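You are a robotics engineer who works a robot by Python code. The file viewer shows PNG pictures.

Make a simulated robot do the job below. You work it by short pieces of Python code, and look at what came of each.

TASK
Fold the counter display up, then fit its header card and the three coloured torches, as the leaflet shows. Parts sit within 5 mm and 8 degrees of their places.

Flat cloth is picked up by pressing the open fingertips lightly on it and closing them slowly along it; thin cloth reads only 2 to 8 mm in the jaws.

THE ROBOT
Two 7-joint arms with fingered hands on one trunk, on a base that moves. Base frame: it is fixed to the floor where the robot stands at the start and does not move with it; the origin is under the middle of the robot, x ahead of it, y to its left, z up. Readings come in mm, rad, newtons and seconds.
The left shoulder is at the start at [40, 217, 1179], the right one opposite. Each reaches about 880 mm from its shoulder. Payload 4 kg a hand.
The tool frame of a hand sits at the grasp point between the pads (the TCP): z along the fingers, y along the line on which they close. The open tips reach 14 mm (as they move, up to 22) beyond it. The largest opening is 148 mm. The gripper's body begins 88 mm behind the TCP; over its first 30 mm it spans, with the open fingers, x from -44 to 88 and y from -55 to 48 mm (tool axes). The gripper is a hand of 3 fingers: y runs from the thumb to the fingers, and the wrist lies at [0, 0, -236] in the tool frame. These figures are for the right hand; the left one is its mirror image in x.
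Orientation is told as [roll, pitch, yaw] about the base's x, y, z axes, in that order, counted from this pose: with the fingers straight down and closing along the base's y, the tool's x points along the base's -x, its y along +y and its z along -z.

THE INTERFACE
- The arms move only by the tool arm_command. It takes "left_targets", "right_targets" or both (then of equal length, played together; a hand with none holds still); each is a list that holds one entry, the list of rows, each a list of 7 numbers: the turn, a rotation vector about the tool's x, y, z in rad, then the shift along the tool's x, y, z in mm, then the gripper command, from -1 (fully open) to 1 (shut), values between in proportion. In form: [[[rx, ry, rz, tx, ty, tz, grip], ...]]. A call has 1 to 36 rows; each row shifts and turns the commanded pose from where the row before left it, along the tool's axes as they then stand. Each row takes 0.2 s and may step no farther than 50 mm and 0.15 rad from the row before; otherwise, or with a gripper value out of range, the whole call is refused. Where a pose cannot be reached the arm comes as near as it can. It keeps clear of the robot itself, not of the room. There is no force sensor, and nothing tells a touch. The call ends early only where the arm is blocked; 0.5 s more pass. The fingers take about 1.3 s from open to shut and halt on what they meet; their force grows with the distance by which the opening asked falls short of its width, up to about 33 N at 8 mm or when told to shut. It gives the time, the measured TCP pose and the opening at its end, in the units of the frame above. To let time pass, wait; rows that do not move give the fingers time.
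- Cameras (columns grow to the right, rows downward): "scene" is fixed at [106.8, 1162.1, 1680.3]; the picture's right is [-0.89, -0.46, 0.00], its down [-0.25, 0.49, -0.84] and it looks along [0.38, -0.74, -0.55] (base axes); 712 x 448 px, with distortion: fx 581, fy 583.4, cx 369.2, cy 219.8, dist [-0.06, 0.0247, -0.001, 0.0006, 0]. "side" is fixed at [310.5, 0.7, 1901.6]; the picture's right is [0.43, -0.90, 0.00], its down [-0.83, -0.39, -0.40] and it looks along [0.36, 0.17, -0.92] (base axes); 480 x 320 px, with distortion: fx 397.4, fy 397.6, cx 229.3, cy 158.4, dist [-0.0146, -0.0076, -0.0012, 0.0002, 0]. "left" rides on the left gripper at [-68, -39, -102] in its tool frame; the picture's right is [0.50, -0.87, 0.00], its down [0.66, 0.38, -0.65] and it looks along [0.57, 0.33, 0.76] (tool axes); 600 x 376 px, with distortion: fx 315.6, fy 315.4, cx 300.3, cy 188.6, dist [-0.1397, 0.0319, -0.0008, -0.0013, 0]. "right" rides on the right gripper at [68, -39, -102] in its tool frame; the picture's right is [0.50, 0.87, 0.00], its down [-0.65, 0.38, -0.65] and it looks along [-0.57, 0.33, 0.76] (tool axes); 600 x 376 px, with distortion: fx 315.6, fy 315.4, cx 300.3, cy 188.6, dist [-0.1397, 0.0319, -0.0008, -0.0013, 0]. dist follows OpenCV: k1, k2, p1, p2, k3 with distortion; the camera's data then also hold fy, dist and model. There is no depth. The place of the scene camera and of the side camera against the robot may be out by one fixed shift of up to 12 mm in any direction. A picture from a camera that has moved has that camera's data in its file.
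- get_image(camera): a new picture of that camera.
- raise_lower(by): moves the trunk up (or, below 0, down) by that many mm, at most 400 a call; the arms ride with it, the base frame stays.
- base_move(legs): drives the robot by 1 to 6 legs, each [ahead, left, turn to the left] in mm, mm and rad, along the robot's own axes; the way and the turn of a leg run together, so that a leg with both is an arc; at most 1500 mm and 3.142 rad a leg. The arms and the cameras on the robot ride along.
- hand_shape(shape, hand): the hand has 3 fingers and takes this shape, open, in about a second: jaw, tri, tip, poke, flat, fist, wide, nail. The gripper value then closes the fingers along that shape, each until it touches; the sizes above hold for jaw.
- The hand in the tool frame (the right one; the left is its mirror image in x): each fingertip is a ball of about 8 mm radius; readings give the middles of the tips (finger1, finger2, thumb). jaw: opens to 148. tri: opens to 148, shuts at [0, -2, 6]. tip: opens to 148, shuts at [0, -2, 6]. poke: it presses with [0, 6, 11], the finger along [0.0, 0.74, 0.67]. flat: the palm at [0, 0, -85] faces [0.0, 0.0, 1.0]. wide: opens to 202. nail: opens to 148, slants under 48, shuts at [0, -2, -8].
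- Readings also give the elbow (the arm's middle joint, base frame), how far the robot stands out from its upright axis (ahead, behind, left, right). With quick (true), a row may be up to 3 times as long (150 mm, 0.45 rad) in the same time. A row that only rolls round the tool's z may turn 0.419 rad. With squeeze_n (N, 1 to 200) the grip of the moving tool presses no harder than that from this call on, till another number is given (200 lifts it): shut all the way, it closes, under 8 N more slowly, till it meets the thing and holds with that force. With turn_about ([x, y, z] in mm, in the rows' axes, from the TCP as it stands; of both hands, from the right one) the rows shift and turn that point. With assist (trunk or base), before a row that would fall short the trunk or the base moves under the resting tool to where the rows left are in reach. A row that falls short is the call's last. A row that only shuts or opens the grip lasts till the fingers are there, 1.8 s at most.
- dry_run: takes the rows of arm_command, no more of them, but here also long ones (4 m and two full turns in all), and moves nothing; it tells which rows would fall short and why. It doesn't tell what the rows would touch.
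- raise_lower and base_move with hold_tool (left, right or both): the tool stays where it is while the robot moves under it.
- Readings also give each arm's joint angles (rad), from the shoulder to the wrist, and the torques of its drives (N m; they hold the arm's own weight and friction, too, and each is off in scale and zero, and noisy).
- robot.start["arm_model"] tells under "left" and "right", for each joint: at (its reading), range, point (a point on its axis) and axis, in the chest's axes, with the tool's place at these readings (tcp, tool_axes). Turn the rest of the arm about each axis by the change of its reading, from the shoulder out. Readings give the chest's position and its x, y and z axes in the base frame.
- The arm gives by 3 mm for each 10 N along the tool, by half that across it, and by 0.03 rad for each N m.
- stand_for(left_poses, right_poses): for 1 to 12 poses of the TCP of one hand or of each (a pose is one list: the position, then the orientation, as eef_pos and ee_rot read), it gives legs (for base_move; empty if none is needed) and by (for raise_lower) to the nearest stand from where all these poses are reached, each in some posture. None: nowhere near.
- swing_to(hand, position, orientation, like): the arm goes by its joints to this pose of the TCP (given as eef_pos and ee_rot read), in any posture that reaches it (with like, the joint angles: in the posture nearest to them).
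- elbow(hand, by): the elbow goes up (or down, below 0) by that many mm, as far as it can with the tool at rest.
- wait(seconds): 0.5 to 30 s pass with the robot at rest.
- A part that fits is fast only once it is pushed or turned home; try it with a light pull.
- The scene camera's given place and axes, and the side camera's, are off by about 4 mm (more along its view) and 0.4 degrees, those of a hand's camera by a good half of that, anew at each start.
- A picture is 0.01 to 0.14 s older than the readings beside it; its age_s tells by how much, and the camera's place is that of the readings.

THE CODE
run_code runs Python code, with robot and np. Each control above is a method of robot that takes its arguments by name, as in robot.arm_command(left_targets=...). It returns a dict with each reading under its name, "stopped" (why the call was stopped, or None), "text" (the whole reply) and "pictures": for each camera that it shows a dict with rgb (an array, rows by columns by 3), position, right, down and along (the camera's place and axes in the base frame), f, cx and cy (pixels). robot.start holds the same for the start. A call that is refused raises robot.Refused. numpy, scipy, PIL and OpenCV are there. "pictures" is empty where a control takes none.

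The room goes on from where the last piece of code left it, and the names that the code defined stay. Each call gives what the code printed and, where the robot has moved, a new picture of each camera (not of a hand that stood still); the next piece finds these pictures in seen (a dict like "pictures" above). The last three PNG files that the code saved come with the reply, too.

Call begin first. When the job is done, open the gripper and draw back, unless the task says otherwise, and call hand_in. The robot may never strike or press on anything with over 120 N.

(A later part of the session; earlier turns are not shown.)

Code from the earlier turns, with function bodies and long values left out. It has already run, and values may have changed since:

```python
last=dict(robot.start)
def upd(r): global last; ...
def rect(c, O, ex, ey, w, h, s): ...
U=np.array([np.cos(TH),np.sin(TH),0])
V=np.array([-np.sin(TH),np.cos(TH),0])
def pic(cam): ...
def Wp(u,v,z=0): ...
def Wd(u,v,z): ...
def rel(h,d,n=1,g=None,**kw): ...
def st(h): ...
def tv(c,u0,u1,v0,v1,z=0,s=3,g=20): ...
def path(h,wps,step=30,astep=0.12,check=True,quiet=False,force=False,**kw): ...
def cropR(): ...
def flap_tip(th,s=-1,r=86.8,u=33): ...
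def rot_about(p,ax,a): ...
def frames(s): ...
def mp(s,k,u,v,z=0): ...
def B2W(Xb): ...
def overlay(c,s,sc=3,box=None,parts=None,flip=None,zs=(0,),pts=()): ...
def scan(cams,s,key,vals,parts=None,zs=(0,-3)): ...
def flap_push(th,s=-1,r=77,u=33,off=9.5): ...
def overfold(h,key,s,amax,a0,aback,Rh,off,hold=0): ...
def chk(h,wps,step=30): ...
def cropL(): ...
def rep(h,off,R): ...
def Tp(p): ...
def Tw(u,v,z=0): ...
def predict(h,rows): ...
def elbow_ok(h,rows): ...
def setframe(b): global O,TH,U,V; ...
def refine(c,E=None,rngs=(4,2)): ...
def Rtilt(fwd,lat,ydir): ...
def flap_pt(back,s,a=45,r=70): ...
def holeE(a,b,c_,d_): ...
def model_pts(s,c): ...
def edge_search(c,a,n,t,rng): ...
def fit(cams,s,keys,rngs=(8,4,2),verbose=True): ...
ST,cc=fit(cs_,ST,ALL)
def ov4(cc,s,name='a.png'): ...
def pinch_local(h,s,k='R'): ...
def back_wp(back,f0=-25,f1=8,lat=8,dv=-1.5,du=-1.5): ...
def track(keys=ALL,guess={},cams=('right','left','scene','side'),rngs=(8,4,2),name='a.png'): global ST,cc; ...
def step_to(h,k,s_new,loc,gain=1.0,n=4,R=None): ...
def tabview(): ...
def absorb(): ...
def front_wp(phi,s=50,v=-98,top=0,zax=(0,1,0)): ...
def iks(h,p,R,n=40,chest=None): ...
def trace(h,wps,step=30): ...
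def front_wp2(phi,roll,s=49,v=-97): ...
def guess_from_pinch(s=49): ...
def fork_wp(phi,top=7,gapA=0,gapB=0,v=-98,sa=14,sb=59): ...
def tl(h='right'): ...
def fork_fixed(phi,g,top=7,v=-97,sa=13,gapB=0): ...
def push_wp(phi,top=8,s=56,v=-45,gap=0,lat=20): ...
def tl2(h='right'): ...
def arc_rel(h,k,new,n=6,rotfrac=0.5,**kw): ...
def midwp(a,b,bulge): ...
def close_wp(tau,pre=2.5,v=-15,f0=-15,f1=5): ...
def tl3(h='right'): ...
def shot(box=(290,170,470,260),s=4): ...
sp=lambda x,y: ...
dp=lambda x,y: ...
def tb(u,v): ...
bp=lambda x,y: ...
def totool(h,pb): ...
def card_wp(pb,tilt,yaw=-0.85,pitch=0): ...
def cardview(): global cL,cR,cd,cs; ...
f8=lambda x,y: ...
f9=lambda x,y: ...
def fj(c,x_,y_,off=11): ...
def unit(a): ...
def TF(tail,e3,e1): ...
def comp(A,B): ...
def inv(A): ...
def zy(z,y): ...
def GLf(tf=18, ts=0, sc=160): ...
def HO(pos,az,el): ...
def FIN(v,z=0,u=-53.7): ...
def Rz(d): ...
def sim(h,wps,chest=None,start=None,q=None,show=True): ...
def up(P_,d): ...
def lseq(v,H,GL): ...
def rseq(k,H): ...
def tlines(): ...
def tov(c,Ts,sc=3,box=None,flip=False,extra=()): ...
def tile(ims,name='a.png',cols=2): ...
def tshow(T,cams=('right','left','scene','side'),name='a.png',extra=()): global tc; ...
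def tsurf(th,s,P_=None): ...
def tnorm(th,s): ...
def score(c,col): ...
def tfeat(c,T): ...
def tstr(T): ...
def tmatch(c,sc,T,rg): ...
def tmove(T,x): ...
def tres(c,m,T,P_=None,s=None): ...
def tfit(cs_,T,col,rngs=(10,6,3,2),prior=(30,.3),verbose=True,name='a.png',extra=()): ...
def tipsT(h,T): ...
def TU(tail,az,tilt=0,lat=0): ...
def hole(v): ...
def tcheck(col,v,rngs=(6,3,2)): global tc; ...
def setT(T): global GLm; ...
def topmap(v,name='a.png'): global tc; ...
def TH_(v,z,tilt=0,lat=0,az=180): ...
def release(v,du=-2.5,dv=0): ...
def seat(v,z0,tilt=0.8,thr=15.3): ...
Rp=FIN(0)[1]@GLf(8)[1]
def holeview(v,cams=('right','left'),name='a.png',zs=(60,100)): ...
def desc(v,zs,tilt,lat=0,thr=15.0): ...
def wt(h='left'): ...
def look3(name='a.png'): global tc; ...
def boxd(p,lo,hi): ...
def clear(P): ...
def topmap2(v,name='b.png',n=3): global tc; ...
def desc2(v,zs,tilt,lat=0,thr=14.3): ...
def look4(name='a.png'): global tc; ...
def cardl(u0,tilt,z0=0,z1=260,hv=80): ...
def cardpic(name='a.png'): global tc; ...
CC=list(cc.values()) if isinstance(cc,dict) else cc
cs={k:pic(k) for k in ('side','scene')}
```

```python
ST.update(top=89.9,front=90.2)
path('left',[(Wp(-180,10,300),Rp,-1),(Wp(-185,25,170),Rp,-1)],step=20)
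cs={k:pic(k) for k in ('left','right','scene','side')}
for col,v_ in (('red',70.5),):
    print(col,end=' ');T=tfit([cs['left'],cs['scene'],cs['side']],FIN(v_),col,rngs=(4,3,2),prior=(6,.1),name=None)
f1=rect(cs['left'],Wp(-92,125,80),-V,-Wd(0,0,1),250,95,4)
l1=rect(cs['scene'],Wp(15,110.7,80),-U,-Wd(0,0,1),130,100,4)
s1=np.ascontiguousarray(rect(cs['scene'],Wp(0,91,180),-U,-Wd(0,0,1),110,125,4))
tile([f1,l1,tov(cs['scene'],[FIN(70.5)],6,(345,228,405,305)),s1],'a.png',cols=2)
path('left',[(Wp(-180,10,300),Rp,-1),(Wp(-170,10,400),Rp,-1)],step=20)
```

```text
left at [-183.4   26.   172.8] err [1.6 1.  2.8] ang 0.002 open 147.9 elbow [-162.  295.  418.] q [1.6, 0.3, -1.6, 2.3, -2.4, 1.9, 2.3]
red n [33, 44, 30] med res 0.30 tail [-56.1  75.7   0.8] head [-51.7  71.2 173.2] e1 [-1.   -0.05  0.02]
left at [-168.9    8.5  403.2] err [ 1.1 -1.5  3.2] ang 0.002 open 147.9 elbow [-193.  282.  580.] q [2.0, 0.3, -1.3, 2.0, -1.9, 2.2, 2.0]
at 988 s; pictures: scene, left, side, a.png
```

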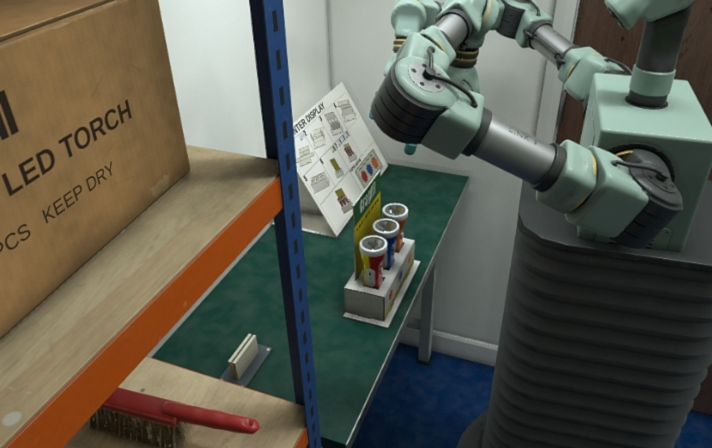

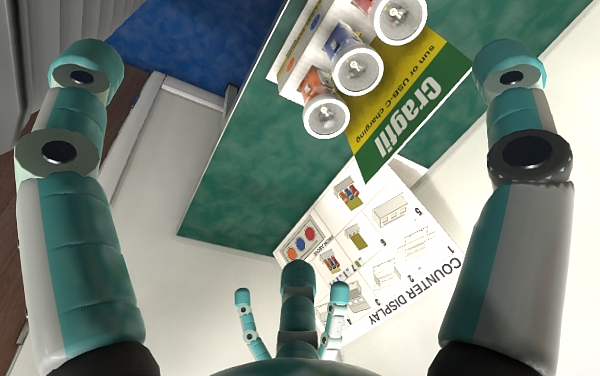

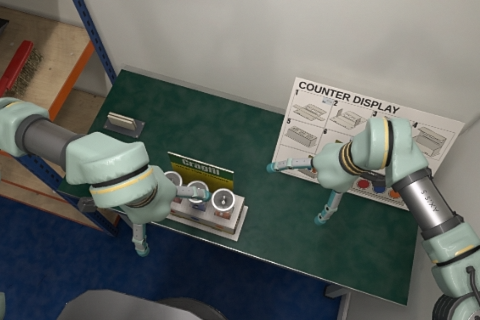

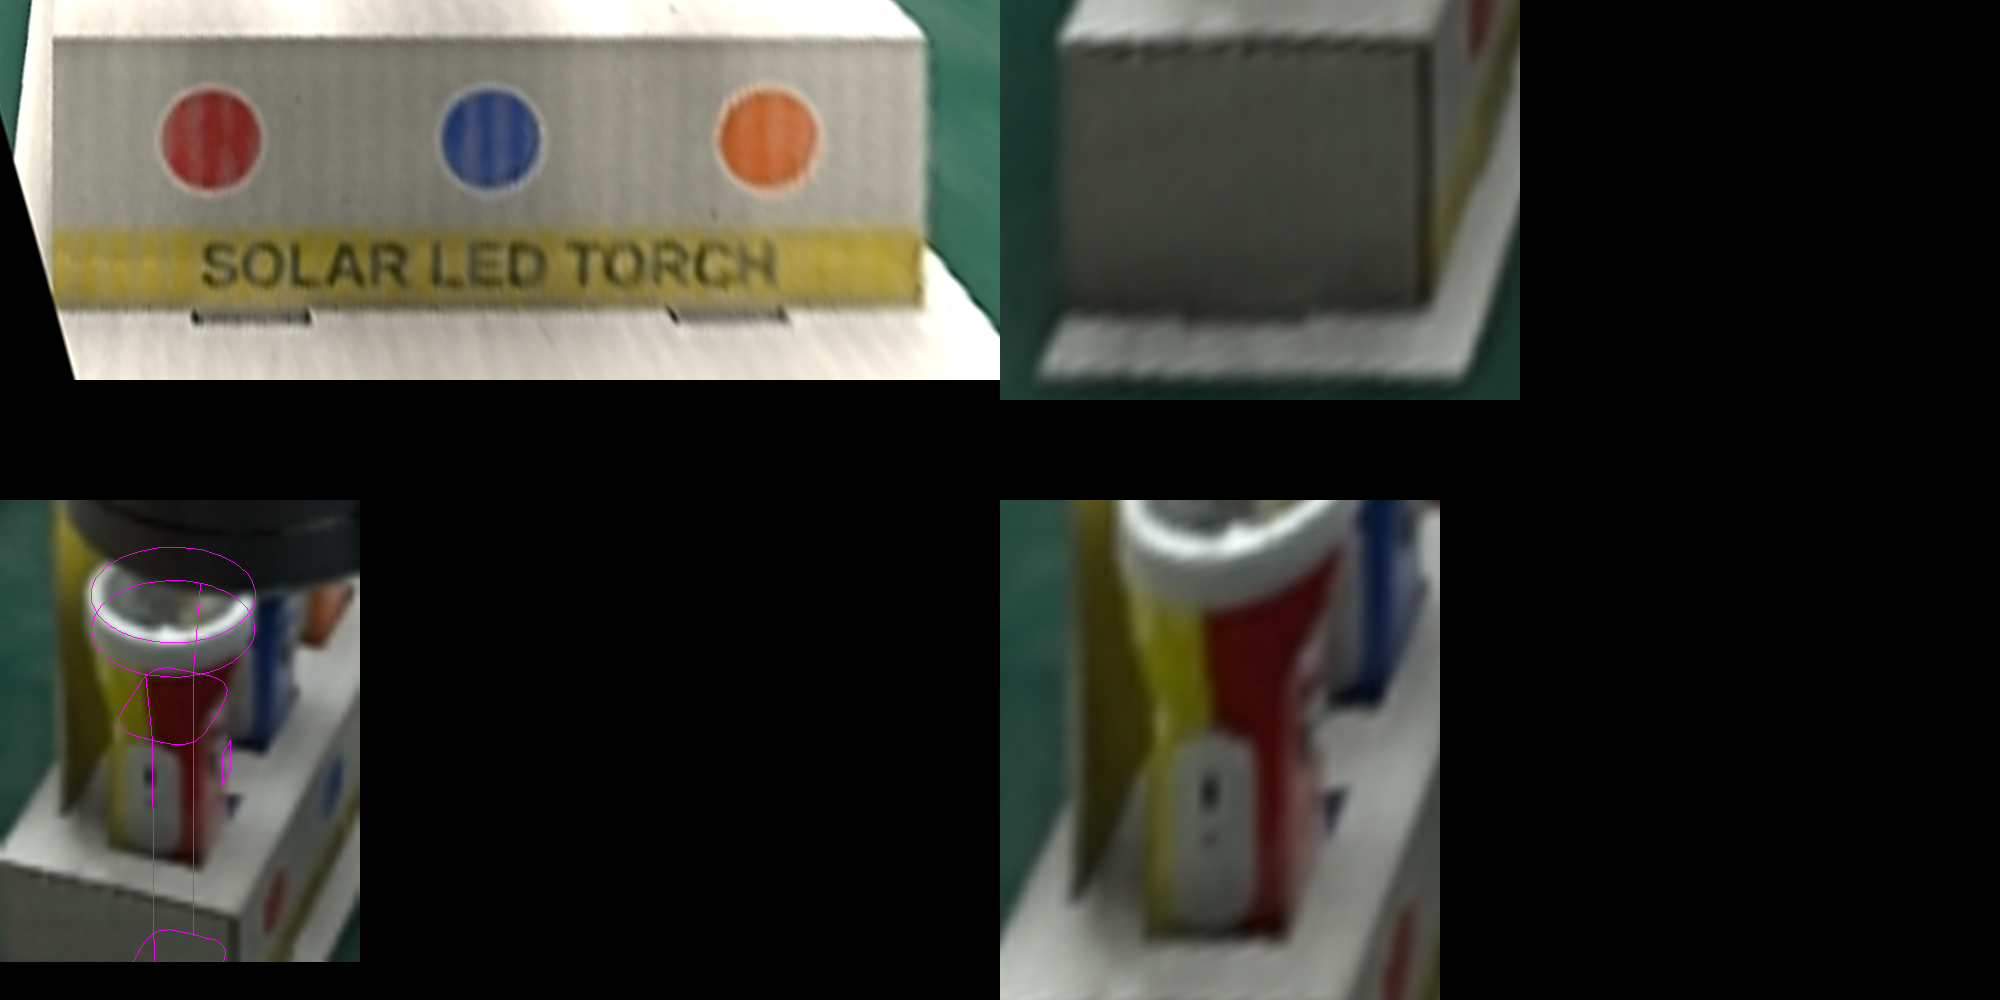

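Request:
hand_in()

```text
Handed in.
```

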